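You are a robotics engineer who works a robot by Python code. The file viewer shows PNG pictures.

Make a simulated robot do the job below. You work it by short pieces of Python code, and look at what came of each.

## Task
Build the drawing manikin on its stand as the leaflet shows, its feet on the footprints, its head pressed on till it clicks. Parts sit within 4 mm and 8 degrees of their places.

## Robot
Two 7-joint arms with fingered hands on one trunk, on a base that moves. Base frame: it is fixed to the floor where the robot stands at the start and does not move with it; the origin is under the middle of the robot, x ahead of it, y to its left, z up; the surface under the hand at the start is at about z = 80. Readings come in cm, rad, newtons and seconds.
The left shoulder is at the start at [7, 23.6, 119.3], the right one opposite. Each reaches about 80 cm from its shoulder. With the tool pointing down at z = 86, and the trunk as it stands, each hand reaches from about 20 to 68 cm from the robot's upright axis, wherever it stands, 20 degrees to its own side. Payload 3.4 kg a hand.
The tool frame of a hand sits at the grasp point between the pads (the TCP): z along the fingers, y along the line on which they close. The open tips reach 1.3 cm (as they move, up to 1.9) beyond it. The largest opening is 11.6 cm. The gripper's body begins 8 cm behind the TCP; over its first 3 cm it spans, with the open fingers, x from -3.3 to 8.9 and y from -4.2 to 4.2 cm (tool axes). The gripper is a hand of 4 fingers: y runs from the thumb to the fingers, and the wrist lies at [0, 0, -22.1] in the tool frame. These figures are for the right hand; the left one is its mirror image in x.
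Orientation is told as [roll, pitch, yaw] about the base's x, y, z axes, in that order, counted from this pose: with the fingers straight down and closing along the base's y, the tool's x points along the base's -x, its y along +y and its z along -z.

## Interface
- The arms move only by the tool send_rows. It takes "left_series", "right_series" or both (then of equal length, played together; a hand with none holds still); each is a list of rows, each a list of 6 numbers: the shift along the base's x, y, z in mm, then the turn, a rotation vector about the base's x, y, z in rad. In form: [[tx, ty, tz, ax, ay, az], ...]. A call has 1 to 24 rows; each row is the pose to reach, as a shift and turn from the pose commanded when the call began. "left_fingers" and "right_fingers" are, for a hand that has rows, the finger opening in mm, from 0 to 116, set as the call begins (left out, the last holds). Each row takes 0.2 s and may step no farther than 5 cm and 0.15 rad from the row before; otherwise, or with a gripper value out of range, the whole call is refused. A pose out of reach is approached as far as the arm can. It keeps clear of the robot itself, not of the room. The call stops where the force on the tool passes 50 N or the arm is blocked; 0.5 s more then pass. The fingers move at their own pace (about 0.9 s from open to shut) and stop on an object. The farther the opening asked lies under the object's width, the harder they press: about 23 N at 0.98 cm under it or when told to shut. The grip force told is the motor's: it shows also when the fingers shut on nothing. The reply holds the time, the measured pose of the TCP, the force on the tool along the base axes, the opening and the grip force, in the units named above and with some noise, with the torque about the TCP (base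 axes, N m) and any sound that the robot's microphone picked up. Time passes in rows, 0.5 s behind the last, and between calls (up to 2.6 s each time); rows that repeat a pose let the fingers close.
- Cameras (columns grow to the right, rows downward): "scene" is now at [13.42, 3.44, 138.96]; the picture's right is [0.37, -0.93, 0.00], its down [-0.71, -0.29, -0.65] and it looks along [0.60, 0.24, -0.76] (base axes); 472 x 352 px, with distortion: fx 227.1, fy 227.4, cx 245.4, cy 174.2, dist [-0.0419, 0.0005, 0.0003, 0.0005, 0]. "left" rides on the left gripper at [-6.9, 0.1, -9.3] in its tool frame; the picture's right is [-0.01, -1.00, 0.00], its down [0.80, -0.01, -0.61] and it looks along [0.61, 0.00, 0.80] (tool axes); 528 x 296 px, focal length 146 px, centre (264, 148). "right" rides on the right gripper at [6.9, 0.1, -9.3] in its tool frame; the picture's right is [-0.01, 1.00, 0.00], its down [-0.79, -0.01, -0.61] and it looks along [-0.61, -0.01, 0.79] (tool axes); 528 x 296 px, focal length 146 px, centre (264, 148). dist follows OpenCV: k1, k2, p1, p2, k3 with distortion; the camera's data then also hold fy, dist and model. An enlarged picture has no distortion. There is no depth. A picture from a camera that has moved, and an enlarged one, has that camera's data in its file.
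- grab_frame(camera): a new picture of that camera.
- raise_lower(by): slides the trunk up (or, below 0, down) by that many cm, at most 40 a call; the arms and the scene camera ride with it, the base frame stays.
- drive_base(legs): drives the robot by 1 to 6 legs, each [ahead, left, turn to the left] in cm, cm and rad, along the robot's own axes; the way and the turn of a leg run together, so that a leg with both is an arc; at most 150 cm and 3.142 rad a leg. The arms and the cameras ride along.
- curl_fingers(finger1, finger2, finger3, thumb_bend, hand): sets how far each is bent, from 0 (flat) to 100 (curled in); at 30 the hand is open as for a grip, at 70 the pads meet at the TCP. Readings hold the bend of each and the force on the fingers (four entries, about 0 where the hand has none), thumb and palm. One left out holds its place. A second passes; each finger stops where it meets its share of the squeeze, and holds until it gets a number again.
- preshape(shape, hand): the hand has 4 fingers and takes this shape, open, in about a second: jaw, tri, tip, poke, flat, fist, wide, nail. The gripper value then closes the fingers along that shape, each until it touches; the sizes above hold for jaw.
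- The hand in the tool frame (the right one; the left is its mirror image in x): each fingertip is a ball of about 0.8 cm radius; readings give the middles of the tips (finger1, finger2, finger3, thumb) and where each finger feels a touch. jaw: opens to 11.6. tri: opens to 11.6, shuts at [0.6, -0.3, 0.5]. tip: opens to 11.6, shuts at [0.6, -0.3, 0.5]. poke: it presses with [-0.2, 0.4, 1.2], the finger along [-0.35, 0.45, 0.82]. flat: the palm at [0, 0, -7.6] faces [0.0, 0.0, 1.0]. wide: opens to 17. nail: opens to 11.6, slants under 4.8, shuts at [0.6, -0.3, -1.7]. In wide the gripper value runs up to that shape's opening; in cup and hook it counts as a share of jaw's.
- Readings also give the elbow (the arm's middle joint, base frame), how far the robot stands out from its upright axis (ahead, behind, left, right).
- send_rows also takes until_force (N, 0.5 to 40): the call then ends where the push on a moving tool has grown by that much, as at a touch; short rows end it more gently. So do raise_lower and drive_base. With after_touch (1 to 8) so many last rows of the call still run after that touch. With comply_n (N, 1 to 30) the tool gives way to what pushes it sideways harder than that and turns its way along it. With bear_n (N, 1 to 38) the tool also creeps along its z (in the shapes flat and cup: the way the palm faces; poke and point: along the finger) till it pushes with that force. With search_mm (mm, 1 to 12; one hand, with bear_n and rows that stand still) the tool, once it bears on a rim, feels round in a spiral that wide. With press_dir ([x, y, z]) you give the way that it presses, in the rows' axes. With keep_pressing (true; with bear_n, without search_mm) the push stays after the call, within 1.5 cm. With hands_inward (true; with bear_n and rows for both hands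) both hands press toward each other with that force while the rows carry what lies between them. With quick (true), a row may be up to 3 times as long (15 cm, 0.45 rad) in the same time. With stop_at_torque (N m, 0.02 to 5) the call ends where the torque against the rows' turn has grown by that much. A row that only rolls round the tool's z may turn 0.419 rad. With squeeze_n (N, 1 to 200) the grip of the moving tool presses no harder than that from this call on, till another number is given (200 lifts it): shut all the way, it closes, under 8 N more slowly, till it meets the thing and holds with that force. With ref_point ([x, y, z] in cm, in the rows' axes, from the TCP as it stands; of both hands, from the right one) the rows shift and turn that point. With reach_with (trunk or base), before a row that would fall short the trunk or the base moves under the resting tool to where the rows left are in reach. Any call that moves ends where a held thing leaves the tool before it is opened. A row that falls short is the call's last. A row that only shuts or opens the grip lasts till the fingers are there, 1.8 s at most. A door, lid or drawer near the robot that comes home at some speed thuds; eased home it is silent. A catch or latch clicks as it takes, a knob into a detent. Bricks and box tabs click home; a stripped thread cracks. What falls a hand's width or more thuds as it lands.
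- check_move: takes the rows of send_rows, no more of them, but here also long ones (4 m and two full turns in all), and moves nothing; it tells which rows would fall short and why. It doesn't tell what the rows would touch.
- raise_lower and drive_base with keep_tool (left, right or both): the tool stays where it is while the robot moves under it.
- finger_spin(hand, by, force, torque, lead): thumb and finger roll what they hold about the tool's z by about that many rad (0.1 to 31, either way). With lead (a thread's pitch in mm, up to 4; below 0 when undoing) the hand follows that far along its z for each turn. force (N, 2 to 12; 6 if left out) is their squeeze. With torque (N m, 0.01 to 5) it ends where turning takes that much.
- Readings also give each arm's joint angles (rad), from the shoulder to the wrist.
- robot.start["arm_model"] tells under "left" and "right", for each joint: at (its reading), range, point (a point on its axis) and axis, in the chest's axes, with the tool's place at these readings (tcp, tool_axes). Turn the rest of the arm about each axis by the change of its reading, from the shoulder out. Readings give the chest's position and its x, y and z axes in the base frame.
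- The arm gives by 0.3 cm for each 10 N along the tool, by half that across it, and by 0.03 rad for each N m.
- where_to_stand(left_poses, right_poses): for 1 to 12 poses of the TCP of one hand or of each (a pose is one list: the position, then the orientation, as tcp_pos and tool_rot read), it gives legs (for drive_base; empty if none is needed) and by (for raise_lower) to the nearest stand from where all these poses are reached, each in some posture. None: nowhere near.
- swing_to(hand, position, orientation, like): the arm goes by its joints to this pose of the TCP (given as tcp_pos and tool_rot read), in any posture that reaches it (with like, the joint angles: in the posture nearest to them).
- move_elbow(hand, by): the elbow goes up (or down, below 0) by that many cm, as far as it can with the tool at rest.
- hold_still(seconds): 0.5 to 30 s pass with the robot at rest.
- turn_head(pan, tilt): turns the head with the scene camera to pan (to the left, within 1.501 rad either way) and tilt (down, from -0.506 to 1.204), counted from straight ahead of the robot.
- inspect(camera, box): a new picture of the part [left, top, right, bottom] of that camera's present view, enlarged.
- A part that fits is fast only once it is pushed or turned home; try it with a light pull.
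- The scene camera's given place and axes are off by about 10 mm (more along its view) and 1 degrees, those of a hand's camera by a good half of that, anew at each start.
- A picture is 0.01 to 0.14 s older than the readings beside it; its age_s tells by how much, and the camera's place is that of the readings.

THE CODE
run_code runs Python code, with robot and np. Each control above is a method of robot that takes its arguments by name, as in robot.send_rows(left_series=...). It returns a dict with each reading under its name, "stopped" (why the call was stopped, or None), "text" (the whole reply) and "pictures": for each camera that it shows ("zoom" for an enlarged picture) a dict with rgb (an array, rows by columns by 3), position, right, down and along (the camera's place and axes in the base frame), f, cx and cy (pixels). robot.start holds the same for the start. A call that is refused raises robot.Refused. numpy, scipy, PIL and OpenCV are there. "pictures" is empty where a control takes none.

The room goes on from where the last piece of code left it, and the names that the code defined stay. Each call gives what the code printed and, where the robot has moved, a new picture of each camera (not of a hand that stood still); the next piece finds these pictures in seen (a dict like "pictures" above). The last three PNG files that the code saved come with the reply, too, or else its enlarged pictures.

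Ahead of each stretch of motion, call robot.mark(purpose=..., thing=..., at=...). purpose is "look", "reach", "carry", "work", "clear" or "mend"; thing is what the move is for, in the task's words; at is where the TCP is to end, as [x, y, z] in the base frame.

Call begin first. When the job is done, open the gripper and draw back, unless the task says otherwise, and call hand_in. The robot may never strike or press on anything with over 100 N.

Request:
begin()

```text
The code runs in /workdir/runs/start0.
t: 0.0
left_tcp_pos: [36.01, 30.9, 117.39]
left_tool_rot: [-0.001, 0.001, 0.0]
left_ft_force: [-0.6, -1.1, 0.3]
left_torque: [0.0, 0.04, 0.01]
left_finger_gap: 11.57
left_gripper_force: 0.1
left_shape: jaw
left_bend: [30.0, 30.0, 30.0, 30.0]
left_finger forces: [0.1, 0.0, 0.0, 0.0, 0.2, 0.0]
left_fingertips: [[-1.86, 6.57, 0.5], [1.9, 6.63, 0.44], [1.86, -6.63, 0.51], [-1.88, -6.66, 0.54]]
left_joint angles: [2.187, 1.276, -1.573, 2.009, -1.131, 2.012, -0.738]
left_elbow: [15.4, 48.75, 125.65]
right_tcp_pos: [41.14, 0.58, 112.4]
right_tool_rot: [-0.001, 0.0, -0.001]
right_ft_force: [-0.3, -0.7, 0.8]
right_torque: [-0.04, -0.04, -0.01]
right_finger_gap: 11.59
right_gripper_force: 0.0
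right_shape: jaw
right_bend: [30.0, 30.0, 30.0, 30.0]
right_finger forces: [0.1, 0.0, 0.0, 0.1, 0.0, 0.1]
right_fingertips: [[1.89, 6.62, 0.47], [-1.91, 6.59, 0.49], [-1.9, -6.61, 0.45], [1.9, -6.63, 0.53]]
right_joint angles: [1.607, 0.192, -1.136, 1.607, 1.625, -2.011, -0.136]
right_elbow: [34.13, -26.29, 121.69]
trunk travel left (down, up): [-70.0, 24.0]
robot x, y, heading: [-0.18, 0.11, 0.006]
stands out: [45.6, 26.3, 55.6, 32.7]
chest position: [0.34, 0.08, 119.31]
chest axes: [[1.0, 0.0, -0.0025], [0.0, 1.0, -0.0013], [0.0025, 0.0013, 1.0]]
head pan, tilt: [0.384, 0.866]
at 0 s; pictures: scene, right, left
```

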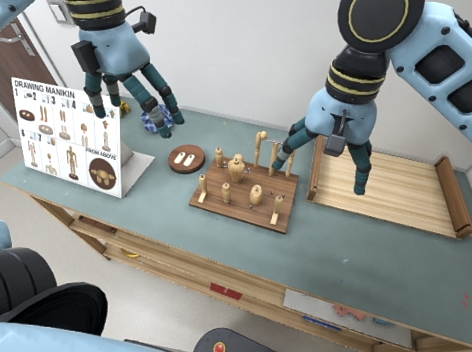

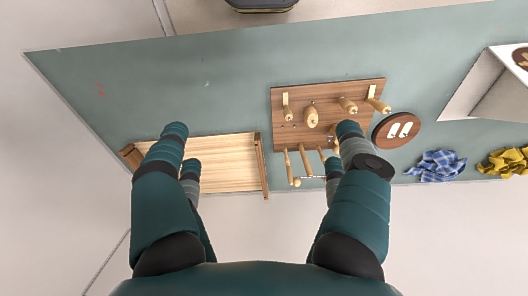

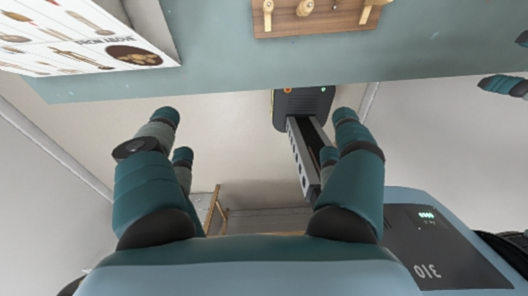

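```python
from PIL import Image
import json
def save(p,name,s=1):
    im=Image.fromarray(np.array(p['rgb'] if isinstance(p,dict) else p).astype(np.uint8))
    if s!=1: im=im.resize((int(im.width*s),int(im.height*s)),Image.LANCZOS)
    im.save(name)
r=robot.inspect(camera='scene',box=[5,70,135,205]); print(r['text']); z1=r['pictures']['zoom']; save(z1,'a.png')
print({k:(v if k!='rgb' else np.shape(v)) for k,v in z1.items()})
r=robot.inspect(camera='scene',box=[160,115,310,240]); z2=r['pictures']['zoom']; save(z2,'b.png')
print({k:(v if k!='rgb' else np.shape(v)) for k,v in z2.items()})
r=robot.inspect(camera='right',box=[260,70,430,200]); z3=r['pictures']['zoom']; save(z3,'c.png')
print({k:(v if k!='rgb' else np.shape(v)) for k,v in z3.items()})
print(robot.start.keys())
print(robot.start['arm_model'])
```

```text
2.44 times; it has an f, cx and cy of its own
{'position': array([ 13.42,   3.44, 138.96]), 'right': array([ 3.742e-01, -9.273e-01,  2.000e-04]), 'down': array([-0.7079, -0.2859, -0.6458]), 'along': array([ 0.599 ,  0.2415, -0.7635]), 'f': 554.4, 'cx': 663.4, 'cy': 271.6, 'age_s': 0.104, 'rgb': (351, 472, 3)}
{'position': array([ 13.42,   3.44, 138.96]), 'right': array([ 3.742e-01, -9.273e-01,  2.000e-04]), 'down': array([-0.7079, -0.2859, -0.6458]), 'along': array([ 0.599 ,  0.2415, -0.7635]), 'f': 632.0, 'cx': 265.6, 'cy': 166.0, 'age_s': 0.104, 'rgb': (351, 472, 3)}
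{'position': array([ 34.28,   0.74, 121.66]), 'right': array([ 0.0091,  1.    , -0.0026]), 'down': array([ 0.796 , -0.0058,  0.6053]), 'along': array([ 0.6053, -0.0076, -0.796 ]), 'f': 332.1, 'cx': 79.6, 'cy': 177.6, 'age_s': 0.101, 'rgb': (296, 528, 3)}
dict_keys(['stopped', 'text', 't', 'left_tcp_pos', 'left_tool_rot', 'left_ft_force', 'left_torque', 'left_finger_gap', 'left_gripper_force', 'left_shape', 'left_bend', 'left_finger forces', 'left_fingertips', 'left_joint angles', 'left_elbow', 'right_tcp_pos', 'right_tool_rot', 'right_ft_force', 'right_torque', 'right_finger_gap', 'right_gripper_force', 'right_shape', 'right_bend', 'right_finger forces', 'right_fingertips', 'right_joint angles', 'right_elbow', 'trunk travel left (down, up)', 'robot x, y, heading', 'stands out', 'chest position', 'chest axes', 'head pan, tilt', 'pictures', 'arm_model'])
{'left': {'at': [2.18672, 1.27601, -1.57324, 2.00922, -1.13167, 2.01167, -0.7381], 'range': [[-1.15192, 2.96706], [-0.40143, 2.56563], [-2.56563, 2.56563], [0.03491, 2.51327], [-2.86234, 2.86234], [-2.00713, 2.00713], [-3.00197, 3.00197]], 'point': [[6.7, 16.77, 0.05], [6.7, 23.46, 0.06], [8.64, 31.31, 1.45], [15.42, 48.79, 6.28], [22.87, 44.41, 11.55], [35.4, 30.59, 20.38], [35.42, 30.6, 14.88]], 'axis': [[0.0, -1.0, -0.0013], [-0.5797, -0.001, 0.8148], [-0.2367, -0.9567, -0.1696], [0.5778, 0.0018, -0.8162], [-0.6068, 0.6697, -0.4281], [0.7397, 0.6729, 0.0041], [-0.0041, -0.0016, 1.0]], 'slides': [False, False, False, False, False, False, False], 'tcp': [35.49, 30.63, -1.76], 'tool_axes': [[-1.0, 0.0, -0.0041], [0.0, 1.0, 0.0016], [0.0041, 0.0016, -1.0]]}, 'right': {'at': [1.6078, 0.19146, -1.13551, 1.60692, 1.62525, -2.01114, -0.13596], 'range': [[-1.15192, 2.96706], [-0.40143, 2.56563], [-2.56563, 2.56563], [0.03491, 2.51327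], [-2.86234, 2.86234], [-2.00713, 2.00713], [-3.00197, 3.00197]], 'point': [[6.7, -17.07, 0.0], [6.7, -23.76, 0.0], [14.75, -25.32, 0.31], [33.98, -26.41, 2.28], [37.97, -18.17, 6.59], [40.45, 0.33, 15.41], [40.48, 0.33, 9.91]], 'axis': [[0.0, -1.0, -0.0013], [0.0395, 0.0013, -0.9992], [0.981, -0.1903, 0.0385], [-0.116, -0.4151, 0.9023], [0.1201, 0.8959, 0.4276], [0.9908, -0.1352, 0.0049], [0.005, 0.0009, -1.0]], 'slides': [False, False, False, False, False, False, False], 'tcp': [40.56, 0.34, -6.73], 'tool_axes': [[-1.0, -0.0004, -0.005], [-0.0004, 1.0, 0.0009], [0.005, 0.0009, -1.0]]}}
at 0 s; pictures: a.png, b.png, c.png
```

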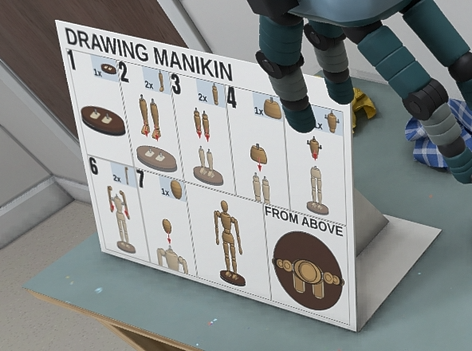

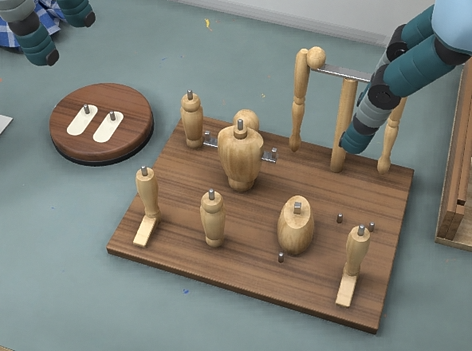

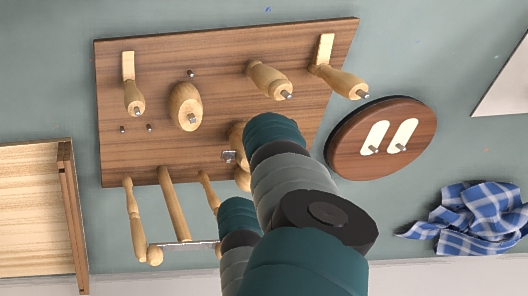

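```python
def zoom(cam,box,name=None,s=2):
    r=robot.inspect(camera=cam,box=list(map(int,box))); z=r['pictures']['zoom']
    if name: save(z,name,s)
    return z
zoom('scene',[10,85,70,130],'a.png')
zoom('scene',[55,90,120,150],'b.png')
zoom('scene',[15,125,85,185],'c.png')
```

```text
at 0 s; pictures: a.png, b.png, c.png
```

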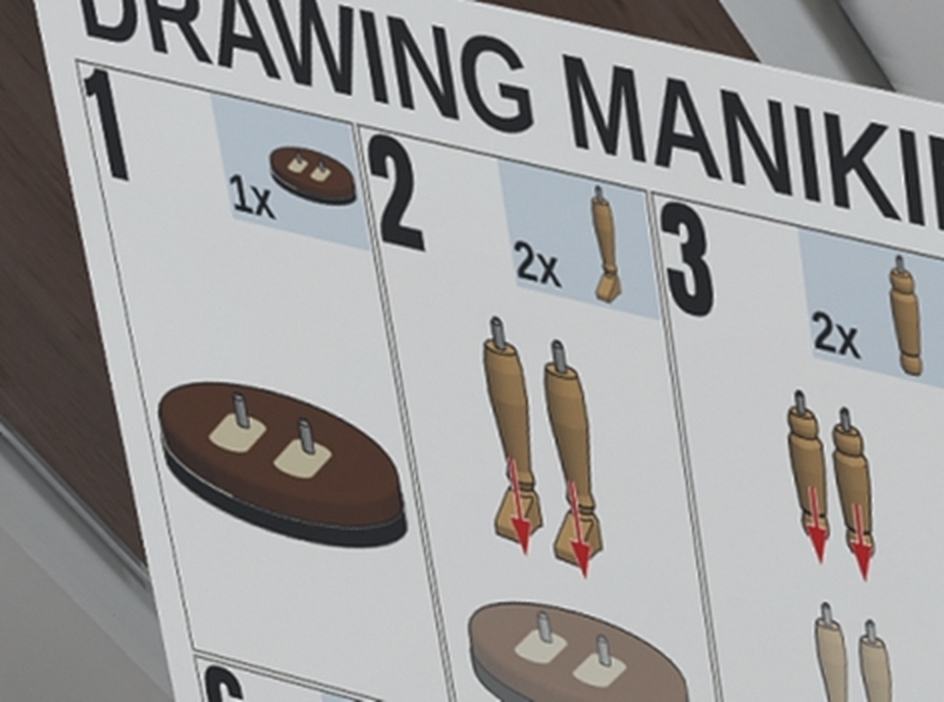

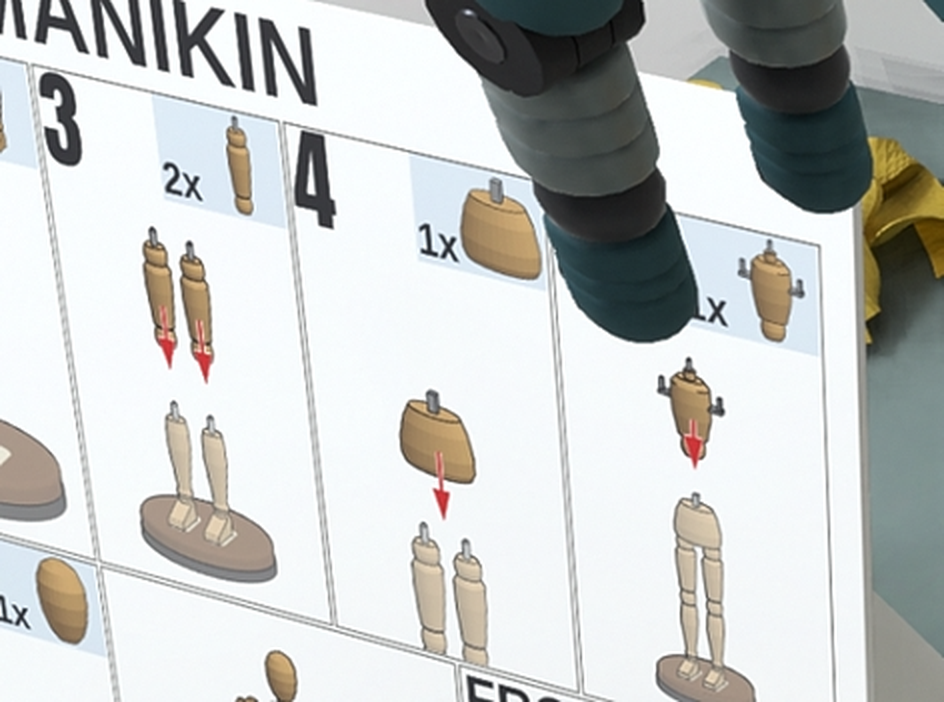

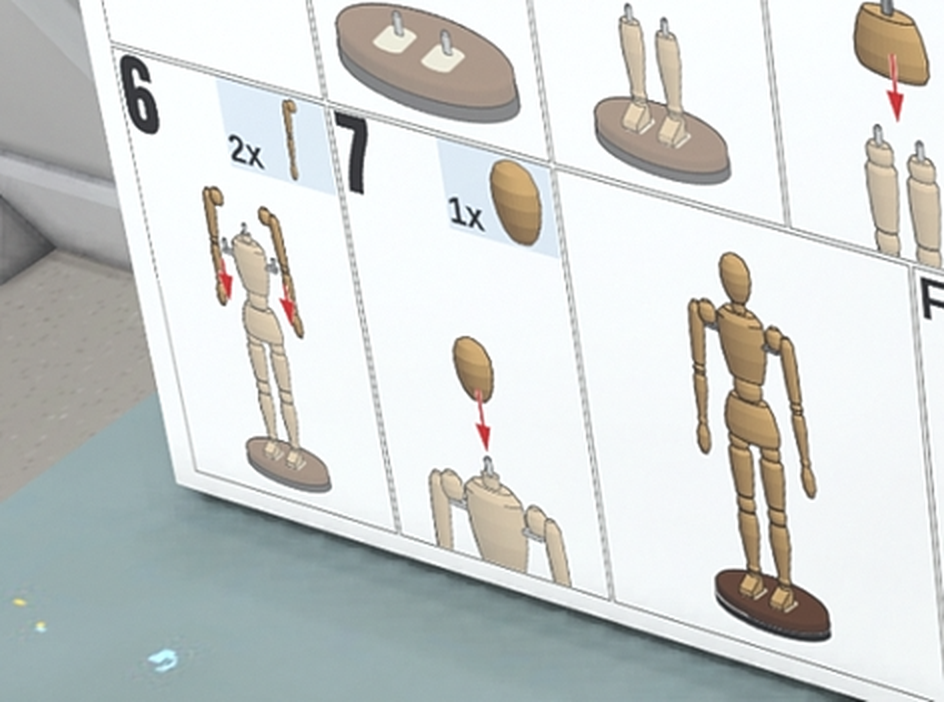

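```python
zoom('scene',[70,145,130,200],'a.png')
zoom('scene',[160,135,220,180],'b.png')
zoom('scene',[190,140,260,210],'c.png')
```

```text
at 0 s; pictures: a.png, b.png, c.png
```

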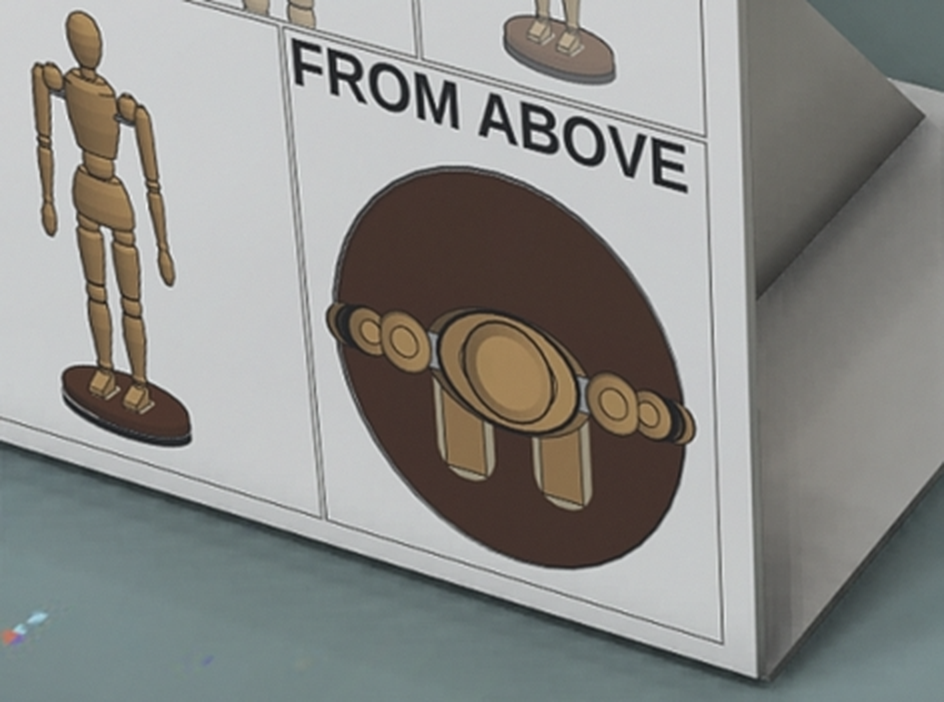

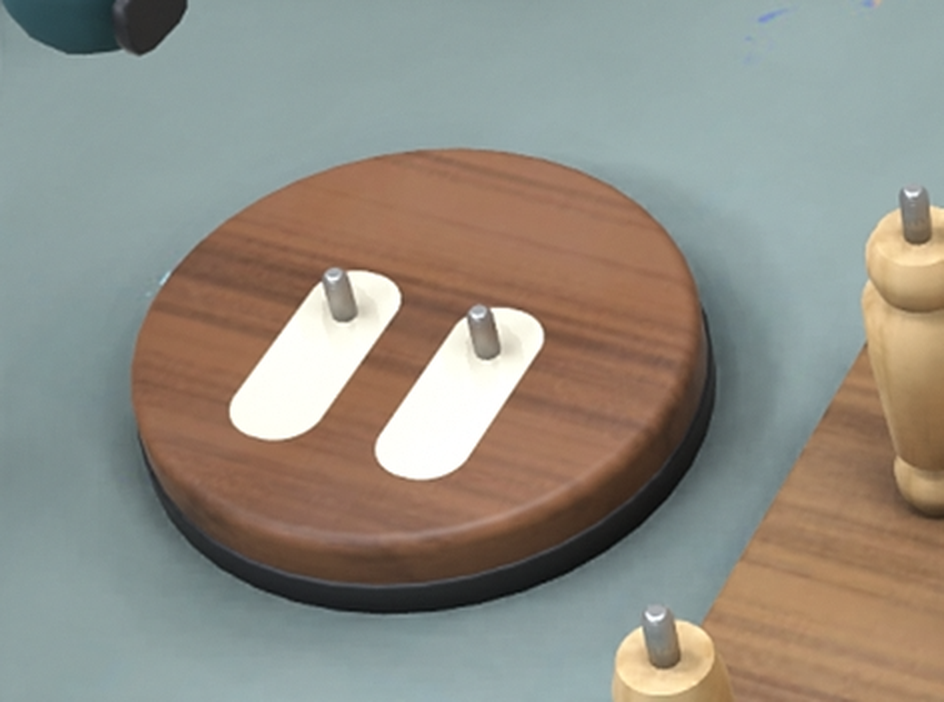

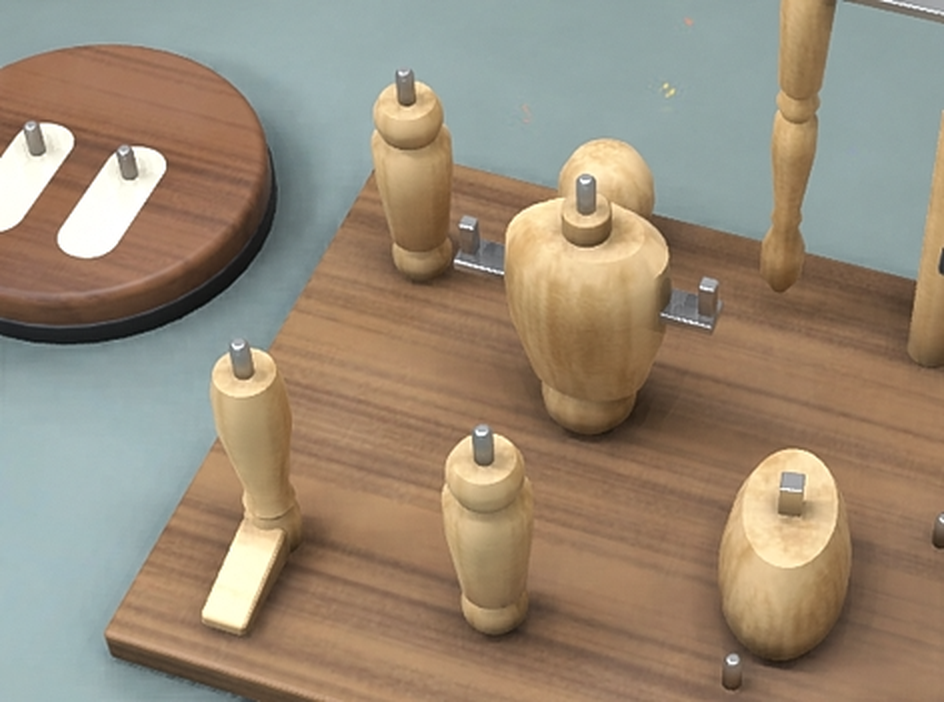

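```python
zoom('scene',[240,175,300,235],'a.png')
zoom('scene',[245,120,305,180],'b.png')
zoom('right',[270,135,350,195],'c.png')
```

```text
at 0 s; pictures: a.png, b.png, c.png
```

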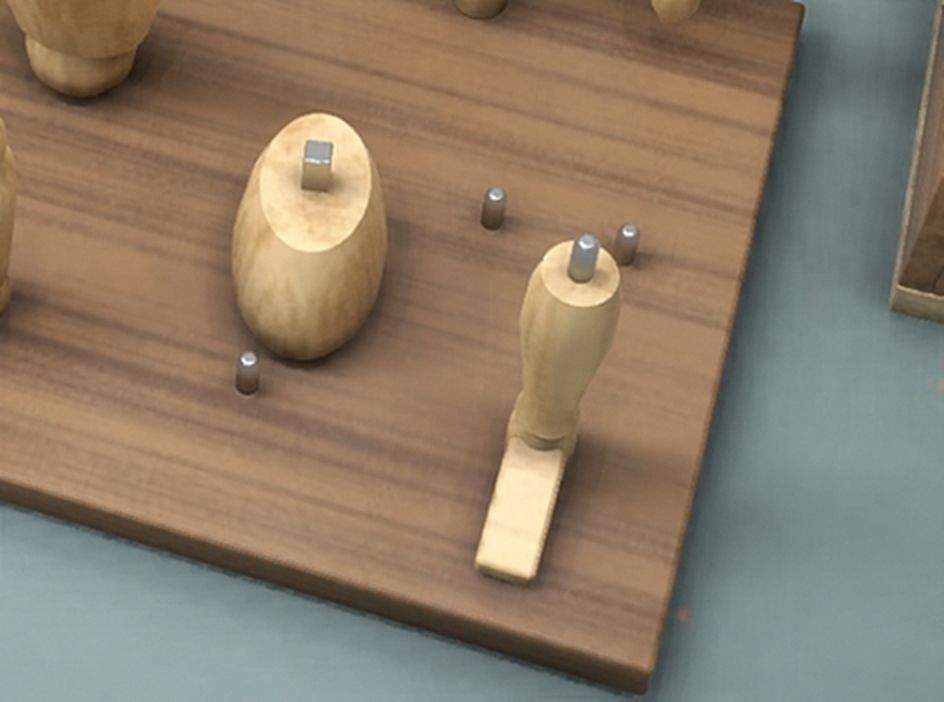

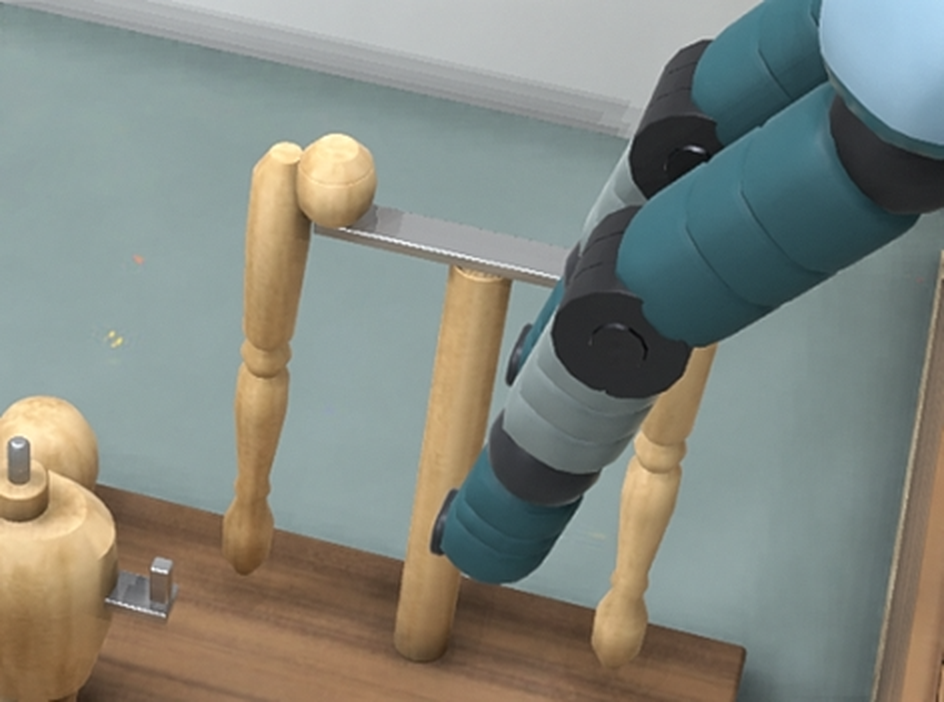

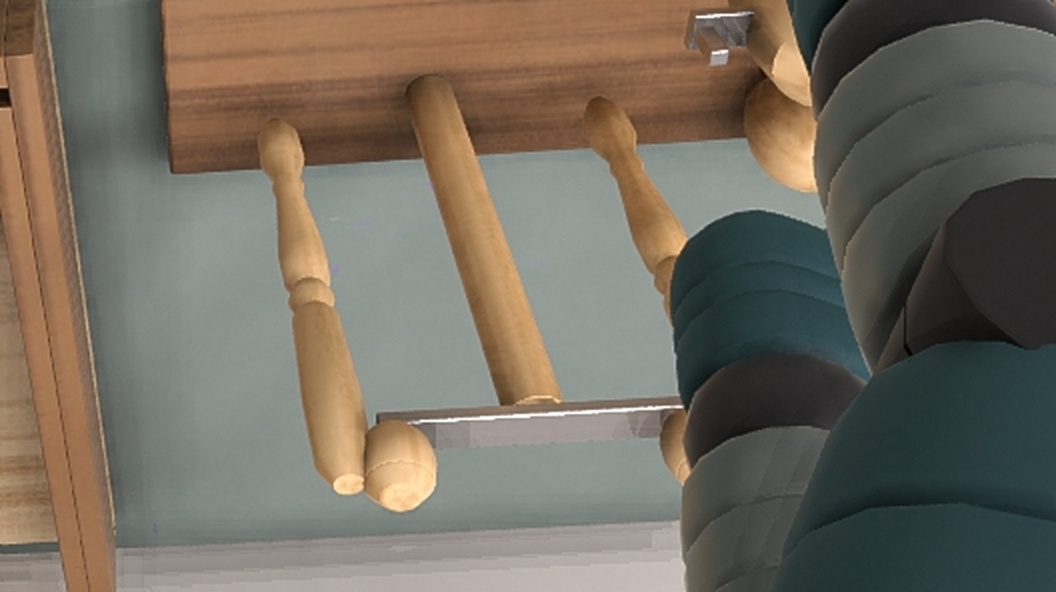

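```python
import cv2
from scipy.spatial.transform import Rotation as Rot
Z={}
def zoom(cam,box,key=None,name=None,s=2):
    r=robot.inspect(camera=cam,box=[int(round(b)) for b in box]); z=dict(r['pictures']['zoom']); z['cam']=cam
    if key: Z[key]=z
    if name: show(z,name,s)
    return z
def show(z,name,s=2,marks=None):
    im=cv2.resize(np.array(z['rgb']).astype(np.uint8),None,fx=s,fy=s,interpolation=cv2.INTER_CUBIC)
    H,W=im.shape[:2]
    for x in range(0,W,100):
        cv2.line(im,(x,0),(x,8),(255,0,0),1); cv2.putText(im,str(x),(x+2,20),0,0.35,(255,0,0),1)
    for y in range(100,H,100):
        cv2.line(im,(0,y),(8,y),(255,0,0),1); cv2.putText(im,str(y),(10,y+4),0,0.35,(255,0,0),1)
    if marks is not None:
        for m in marks:
            u,v=(m[0]+0.5)*s-0.5,(m[1]+0.5)*s-0.5
            if abs(u)<5000 and abs(v)<5000: cv2.circle(im,(int(round(u*8)),int(round(v*8))),10,(255,0,255),-1,cv2.LINE_AA,3)
    Image.fromarray(im).save(name)
zoom('scene',[150,130,228,188],'s1','a.png')
zoom('right',[350,100,438,149],'r1','b.png')
zoom('right',[315,72,403,121],'r2','c.png')
for k in Z: print(k,{a:b for a,b in Z[k].items() if a!='rgb'})
print({a:b for a,b in robot.start['pictures']['scene'].items() if a!='rgb'})
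```

```text
s1 {'position': array([ 13.42,   3.44, 138.96]), 'right': array([ 3.742e-01, -9.273e-01,  2.000e-04]), 'down': array([-0.7079, -0.2859, -0.6458]), 'along': array([ 0.599 ,  0.2415, -0.7635]), 'f': 1357.6, 'cx': 576.2, 'cy': 267.2, 'age_s': 0.104, 'cam': 'scene'}
r1 {'position': array([ 34.28,   0.74, 121.66]), 'right': array([ 0.0091,  1.    , -0.0026]), 'down': array([ 0.796 , -0.0058,  0.6053]), 'along': array([ 0.6053, -0.0076, -0.796 ]), 'f': 875.2, 'cx': -516.0, 'cy': 289.0, 'age_s': 0.101, 'cam': 'right'}
r2 {'position': array([ 34.28,   0.74, 121.66]), 'right': array([ 0.0091,  1.    , -0.0026]), 'down': array([ 0.796 , -0.0058,  0.6053]), 'along': array([ 0.6053, -0.0076, -0.796 ]), 'f': 875.2, 'cx': -306.0, 'cy': 457.0, 'age_s': 0.101, 'cam': 'right'}
{'position': array([ 13.42,   3.44, 138.96]), 'right': array([ 3.742e-01, -9.273e-01,  2.000e-04]), 'down': array([-0.7079, -0.2859, -0.6458]), 'along': array([ 0.599 ,  0.2415, -0.7635]), 'f': 227.1, 'cx': 245.4, 'cy': 174.2, 'fy': 227.4, 'dist': array([-0.0419,  0.0005,  0.0003,  0.0005,  0.    ]), 'model': 'radial', 'age_s': 0.104}
at 0 s; pictures: a.png, b.png, c.png
```

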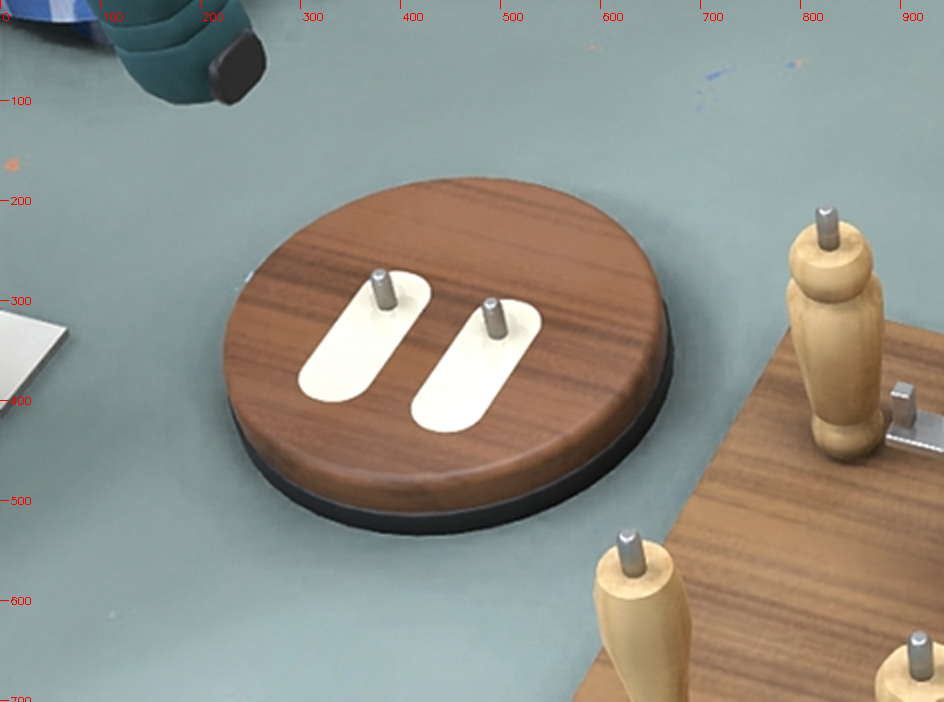

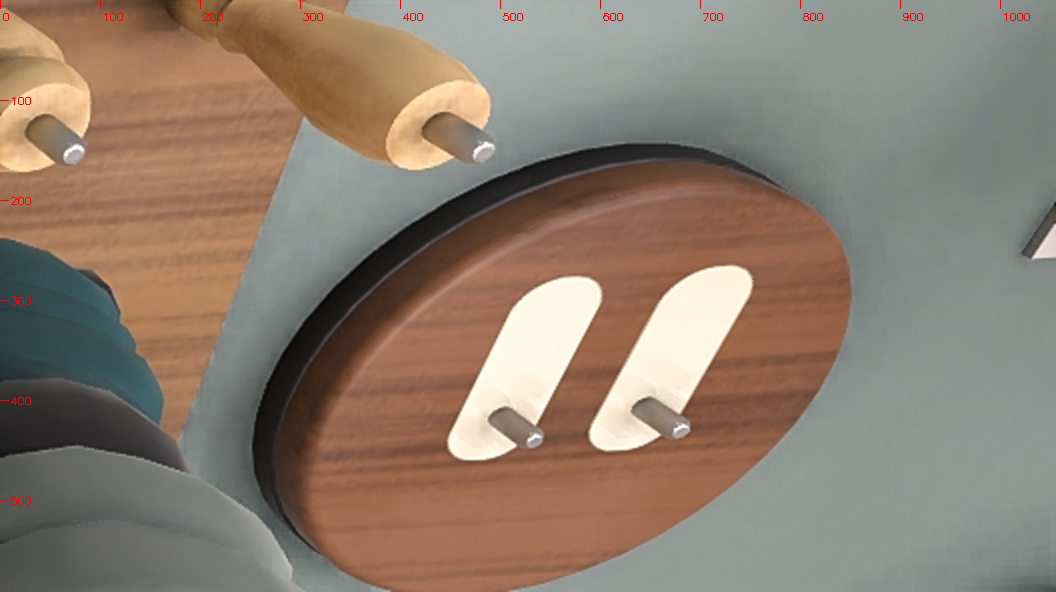

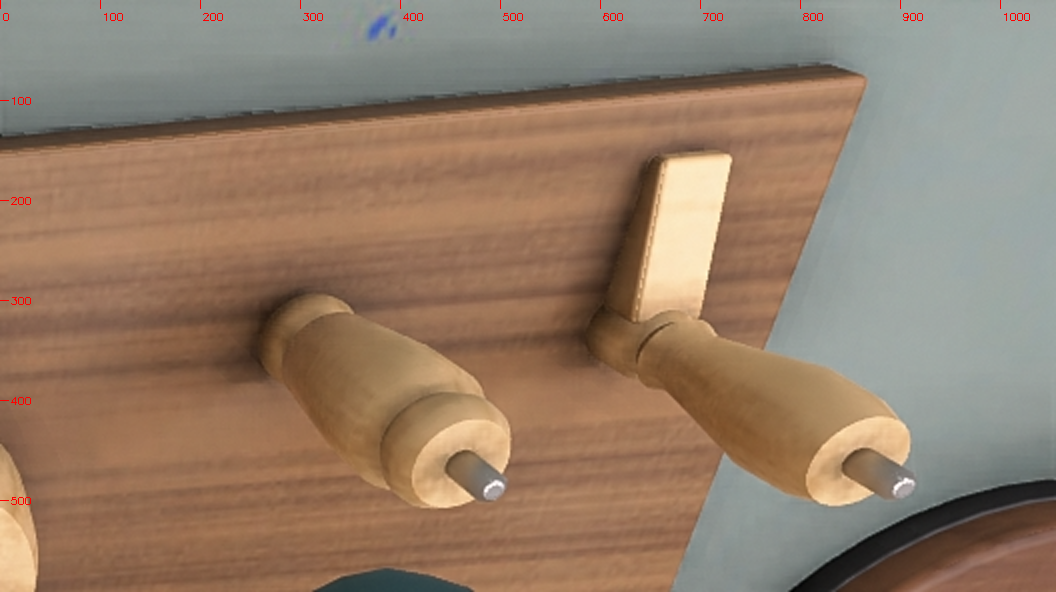

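```python
zoom('right',[262,80,350,129],'r3','a.png')
zoom('right',[262,110,350,159],'r4','b.png')
zoom('left',[240,0,400,60],'l1','c.png')
```

```text
at 0 s; pictures: a.png, b.png, c.png
```

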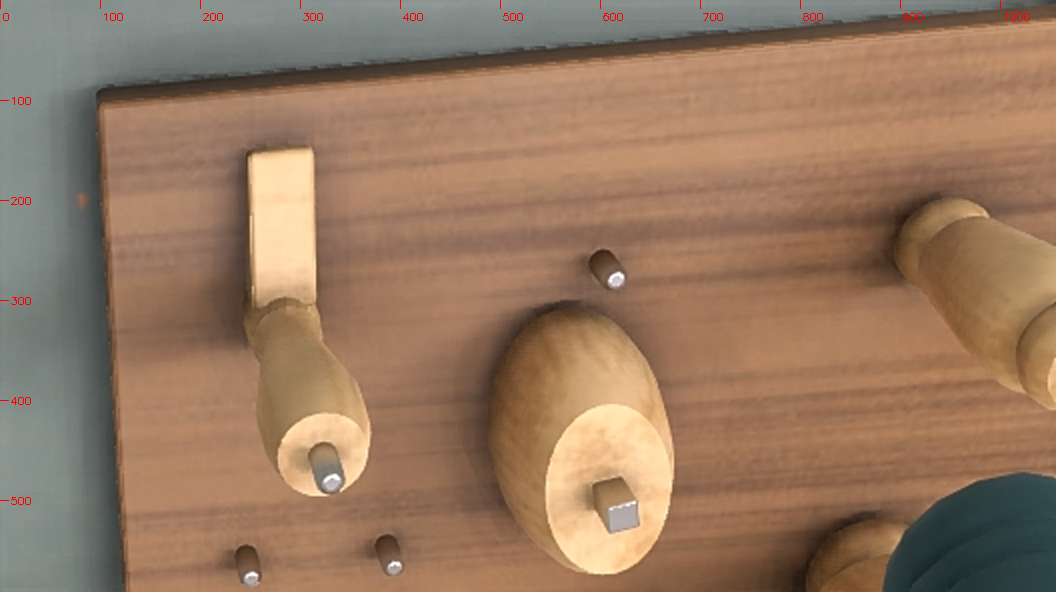

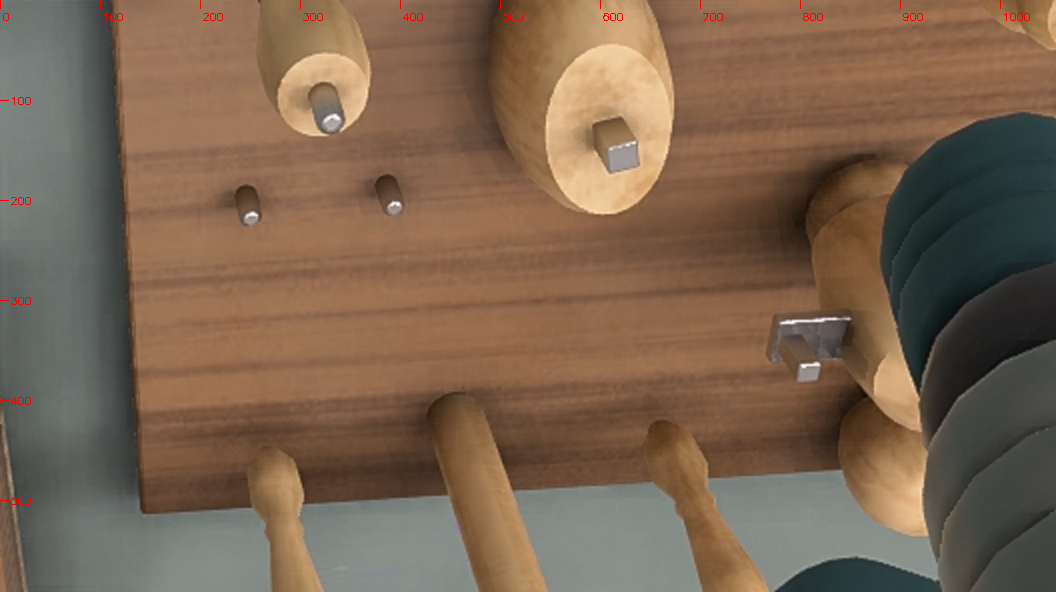

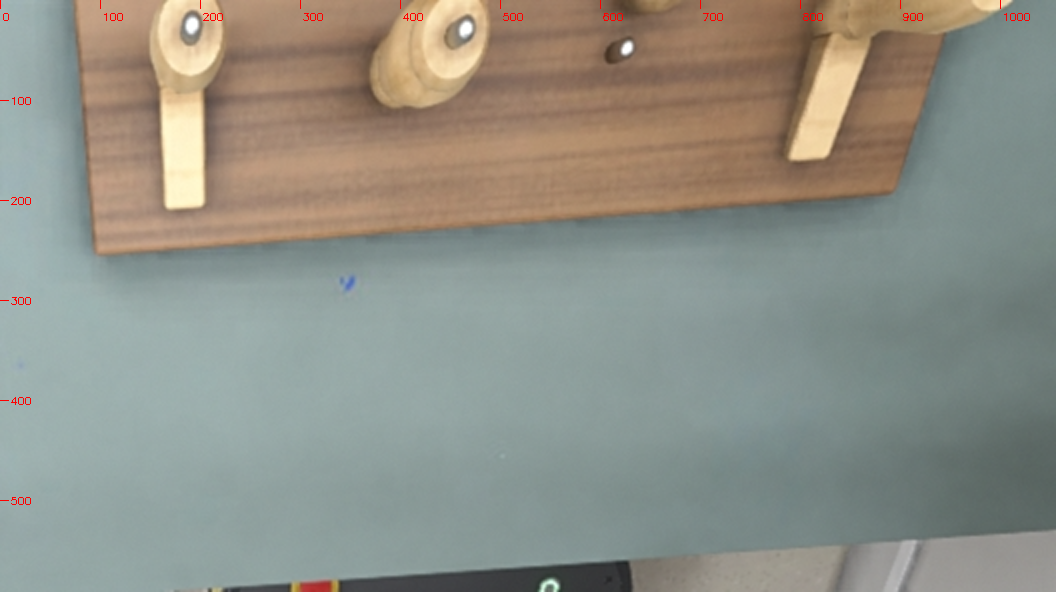

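```python
zoom('scene',[182,160,260,218],'s2','a.png')
zoom('scene',[228,178,306,236],'s3','b.png')
zoom('scene',[200,125,278,183],'s4','c.png')
```

```text
at 0 s; pictures: a.png, b.png, c.png
```

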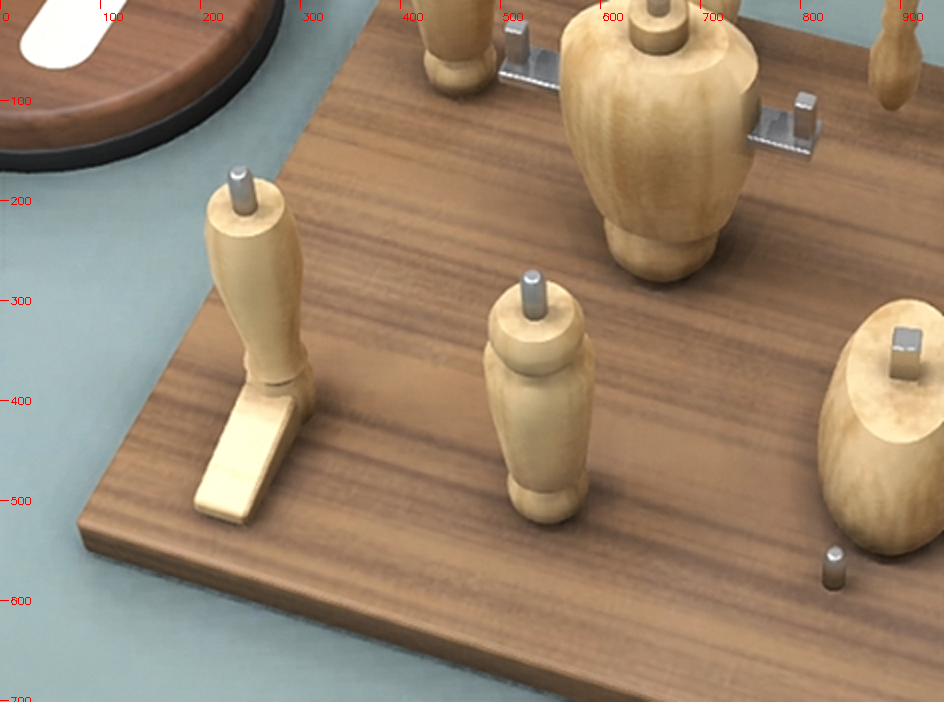

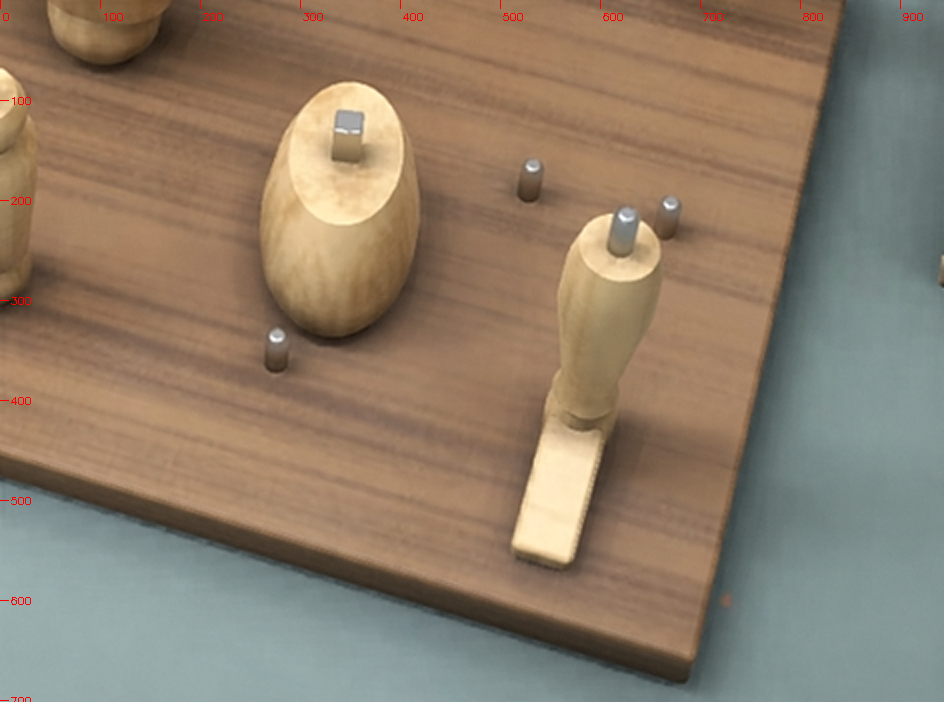

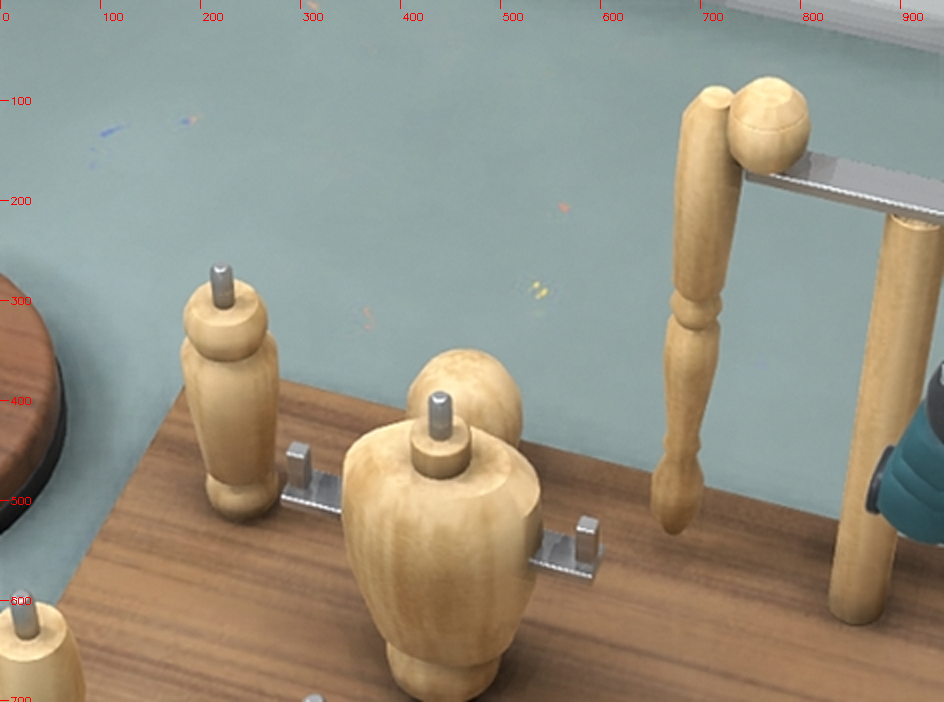

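```python
from scipy.optimize import least_squares
CAL={c:np.zeros(6) for c in ['scene','left','right']}
def campose(z,cal=None):
    d=(cal or CAL)[z['cam']]
    R=np.array([z['right'],z['down'],z['along']],float).T
    U,_,Vt=np.linalg.svd(R); R=U@Vt
    return np.array(z['position'],float)+R@d[:3], R@Rot.from_rotvec(d[3:]).as_matrix()
def proj(z,P,cal=None):   # to displayed (2x) coords
    p,R=campose(z,cal); q=(np.atleast_2d(P)-p)@R
    x,y=q[:,0]/q[:,2],q[:,1]/q[:,2]
    if z.get('dist') is not None:
        k1,k2,p1,p2,k3=z['dist']; r2=x*x+y*y; g=1+k1*r2+k2*r2*r2
        x,y=x*g+2*p1*x*y+p2*(r2+2*x*x), y*g+p1*(r2+2*y*y)+2*p2*x*y
    return np.squeeze(np.stack([2*(z['f']*x+z['cx']),2*(z.get('fy',z['f'])*y+z['cy'])],1))
def ray(z,u,v,cal=None):
    p,R=campose(z,cal); d=R@np.array([(u/2-z['cx'])/z['f'],(v/2-z['cy'])/z['f'],1]); return p,d/np.linalg.norm(d)
def onz(k,u,v,h):
    p,d=ray(Z[k],u,v); return p+d*(h-p[2])/d[2]
def tri(obs):
    A=np.zeros((3,3));b=np.zeros(3)
    for k,u,v in obs:
        p,d=ray(Z[k],u,v); M=np.eye(3)-np.outer(d,d); A+=M;b+=M@p
    return np.linalg.solve(A,b)
OBS={
'pA':[('s1',379,274),('r1',682,431)],'pB':[('s1',491,302),('r1',535,440)],
'pAb':[('s1',387.5,304),('r1',643,407)],'pBb':[('s1',498,333),('r1',500,417)],
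'shL':[('s2',239,171),('r2',904,488),('l1',191,25)],'shLb':[('s2',246,206),('r2',858,461)],
'thF':[('s2',532,275),('r2',493,490),('l1',466,29)],'thFb':[('s2',535,311),('r2',461,463)],
'shR':[('s3',627,213),('r3',331,482)],'shRb':[('s3',619.5,247),('r3',322,454)],
'sp1':[('s3',277,333),('r3',616,280),('l1',627,47)],'sp2':[('s3',534,164),('r3',394,568)],'sp3':[('s3',671,202),('r3',251,578)],
'pel':[('s3',349,121),('r3',623,516)],'chR':[('s4',588,522),('r4',808,373)],
'cFL':[('s2',78,524),('r2',866,77),('l1',96,254)],'cFR':[('s3',692,660),('r3',98,103),('l1',895,191)],
'org':[('s3',726,600),('r3',82,201)],'blu':[('r2',380,27),('l1',347,283)],
}
SAMEZ=[('pA','pB'),('pAb','pBb'),('shL','shR'),('shLb','shRb'),('sp1','sp2'),('sp2','sp3'),('cFL','cFR'),('org','blu')]
VERT=[('pA','pAb'),('pB','pBb'),('shL','shLb'),('shR','shRb'),('thF','thFb')]
KNOWN=[]  # (key,u,v,P,sigma)
PT={}
def BA(verbose=True,names=None):
    names=[n for n in OBS if len(OBS[n])>1]; cams=['scene','left','right']
    keys=sorted({o[0] for n in names for o in OBS[n]})
    x0=np.concatenate([CAL[c] for c in cams]+[tri(OBS[n]) for n in names])
    def un(x):
        return {c:x[6*i:6*i+6] for i,c in enumerate(cams)},{n:x[18+3*i:21+3*i] for i,n in enumerate(names)}
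    def res(x):
        cal,P=un(x); r=[]
        for n in names:
            for k,u,v in OBS[n]:
                z=Z[k]; d=np.linalg.norm(P[n]-z['position']); sg=np.hypot(1.5,2*z['f']*0.025/d)
                r+=list((proj(z,P[n],cal)-[u,v])/sg)
        for k,u,v,Q,sg in KNOWN: r+=list((proj(Z[k],Q,cal)-[u,v])/sg)
        for a,b in SAMEZ:
            if a in P and b in P: r.append((P[a][2]-P[b][2])/0.02)
        for a,b in VERT:
            if a in P and b in P: r+=list((P[a][:2]-P[b][:2])/0.02)
        for c in cams:
            s=1 if c=='scene' else 0.6
            r+=list(cal[c][:3]/(s*np.array([0.5,0.5,0.9])))+list(cal[c][3:]/(s*0.011))
        return np.array(r)
    s=least_squares(res,x0,loss='soft_l1'); cal,P=un(s.x); CAL.update({c:cal[c].copy() for c in cams}); PT.update(P)
    if verbose:
        print('cost',s.cost)
        for c in cams: print(c,CAL[c][:3].round(2),np.degrees(CAL[c][3:]).round(2))
        for n in names: print(n,P[n].round(2),[tuple((proj(Z[k],P[n])-[u,v]).round(0).astype(int).tolist()) for k,u,v in OBS[n]])
for n in OBS: print(n,tri(OBS[n]).round(2))
BA()
```

```text
pA [61.29 48.9  79.36]
pB [61.74 45.19 79.1 ]
pAb [61.49 49.12 77.77]
pBb [61.96 45.42 77.46]
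shL [48.03 30.38 89.31]
shLb [49.7  32.44 85.19]
thF [48.07 22.64 89.03]
thFb [50.27 24.68 83.87]
shR [54.4   8.36 81.44]
shRb [54.34  8.35 79.96]
sp1 [48.74 15.05 80.71]
sp2 [62.73 12.57 70.84]
sp3 [64.13  8.28 69.08]
pel [56.91 16.85 78.29]
chR [61.37 21.67 81.95]
cFL [42.79 33.73 79.37]
cFR [45.02  2.92 79.04]
org [50.8   2.75 70.64]
blu [42.09 23.14 77.9 ]
cost 6.174975565199525
scene [ 0.71 -0.28 -0.58] [ 0.12  0.31 -0.88]
left [ 0.04 -0.01 -0.48] [0.08 0.26 0.14]
right [ 0.19 -0.38  0.16] [0.17 0.04 0.17]
pA [59.43 46.01 81.98] [(0, 0), (-1, 1)]
pB [59.7  42.29 81.98] [(0, 1), (0, 2)]
pAb [59.44 46.01 80.69] [(0, 0), (1, -1)]
pBb [59.71 42.29 80.69] [(0, 0), (0, -1)]
shL [48.18 29.97 89.46] [(0, 0), (0, 0), (0, 0)]
shLb [48.18 29.97 88.14] [(0, 0), (0, 0)]
thF [48.21 22.2  89.27] [(1, 0), (1, 0), (0, 0)]
thFb [48.21 22.21 87.94] [(0, -1), (0, 0)]
shR [49.82  6.86 89.46] [(0, 0), (0, 0)]
shRb [49.82  6.86 88.14] [(0, -1), (0, -1)]
sp1 [48.86 14.59 81.12] [(0, 1), (0, 1), (0, 0)]
sp2 [56.41 10.28 81.12] [(0, 0), (0, 0)]
sp3 [56.65  6.59 81.12] [(0, 0), (0, 0)]
pel [52.79 14.37 85.31] [(0, 0), (0, 0)]
chR [57.3  18.94 87.55] [(0, 0), (0, 0)]
cFL [42.93 33.22 79.61] [(-1, -1), (-1, 0), (0, 0)]
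cFR [45.17  2.5  79.61] [(0, 1), (1, 0), (0, 0)]
org [47.8   2.18 78.2 ] [(0, -1), (0, 0)]
blu [42.07 22.97 78.2 ] [(0, 0), (0, 0)]
at 0 s; pictures: none, as the robot has not moved
```

```python
def toolR(rpy):
    return Rot.from_euler('xyz',rpy).as_matrix()@np.diag([-1.,1,-1])
def tips(r,h):
    R=toolR(r[h+'_tool_rot']); return np.array(r[h+'_tcp_pos'])+np.array(r[h+'_fingertips'])@R.T
S=robot.start
TL,TR=tips(S,'left'),tips(S,'right')
z=zoom('scene',[120,90,198,148],'s5'); show(z,'a.png',marks=proj(z,TL)/2-0.5); print(proj(z,TL))
z=zoom('scene',[250,130,328,188],'s6'); show(z,'b.png',marks=proj(z,TR)/2-0.5); print(proj(z,TR))
z=zoom('scene',[320,150,398,208],'s7'); show(z,'c.png',marks=proj(z,TR)/2-0.5); print(proj(z,TR))
```

```text
[[ -31.59009387  161.86204946]
 [-229.29967168  291.50680874]
 [ 555.7391034   532.6967093 ]
 [ 718.11874413  375.85916379]]
[[ 327.52681156  428.01856051]
 [ 406.75077719  253.76126592]
 [1351.68348226  521.74517934]
 [1329.09032859  735.91204002]]
[[-503.69627457  190.19785327]
 [-426.54599145   20.50173282]
 [ 493.65315722  281.47118352]
 [ 471.65137799  490.03223957]]
at 0 s; pictures: a.png, b.png, c.png
```

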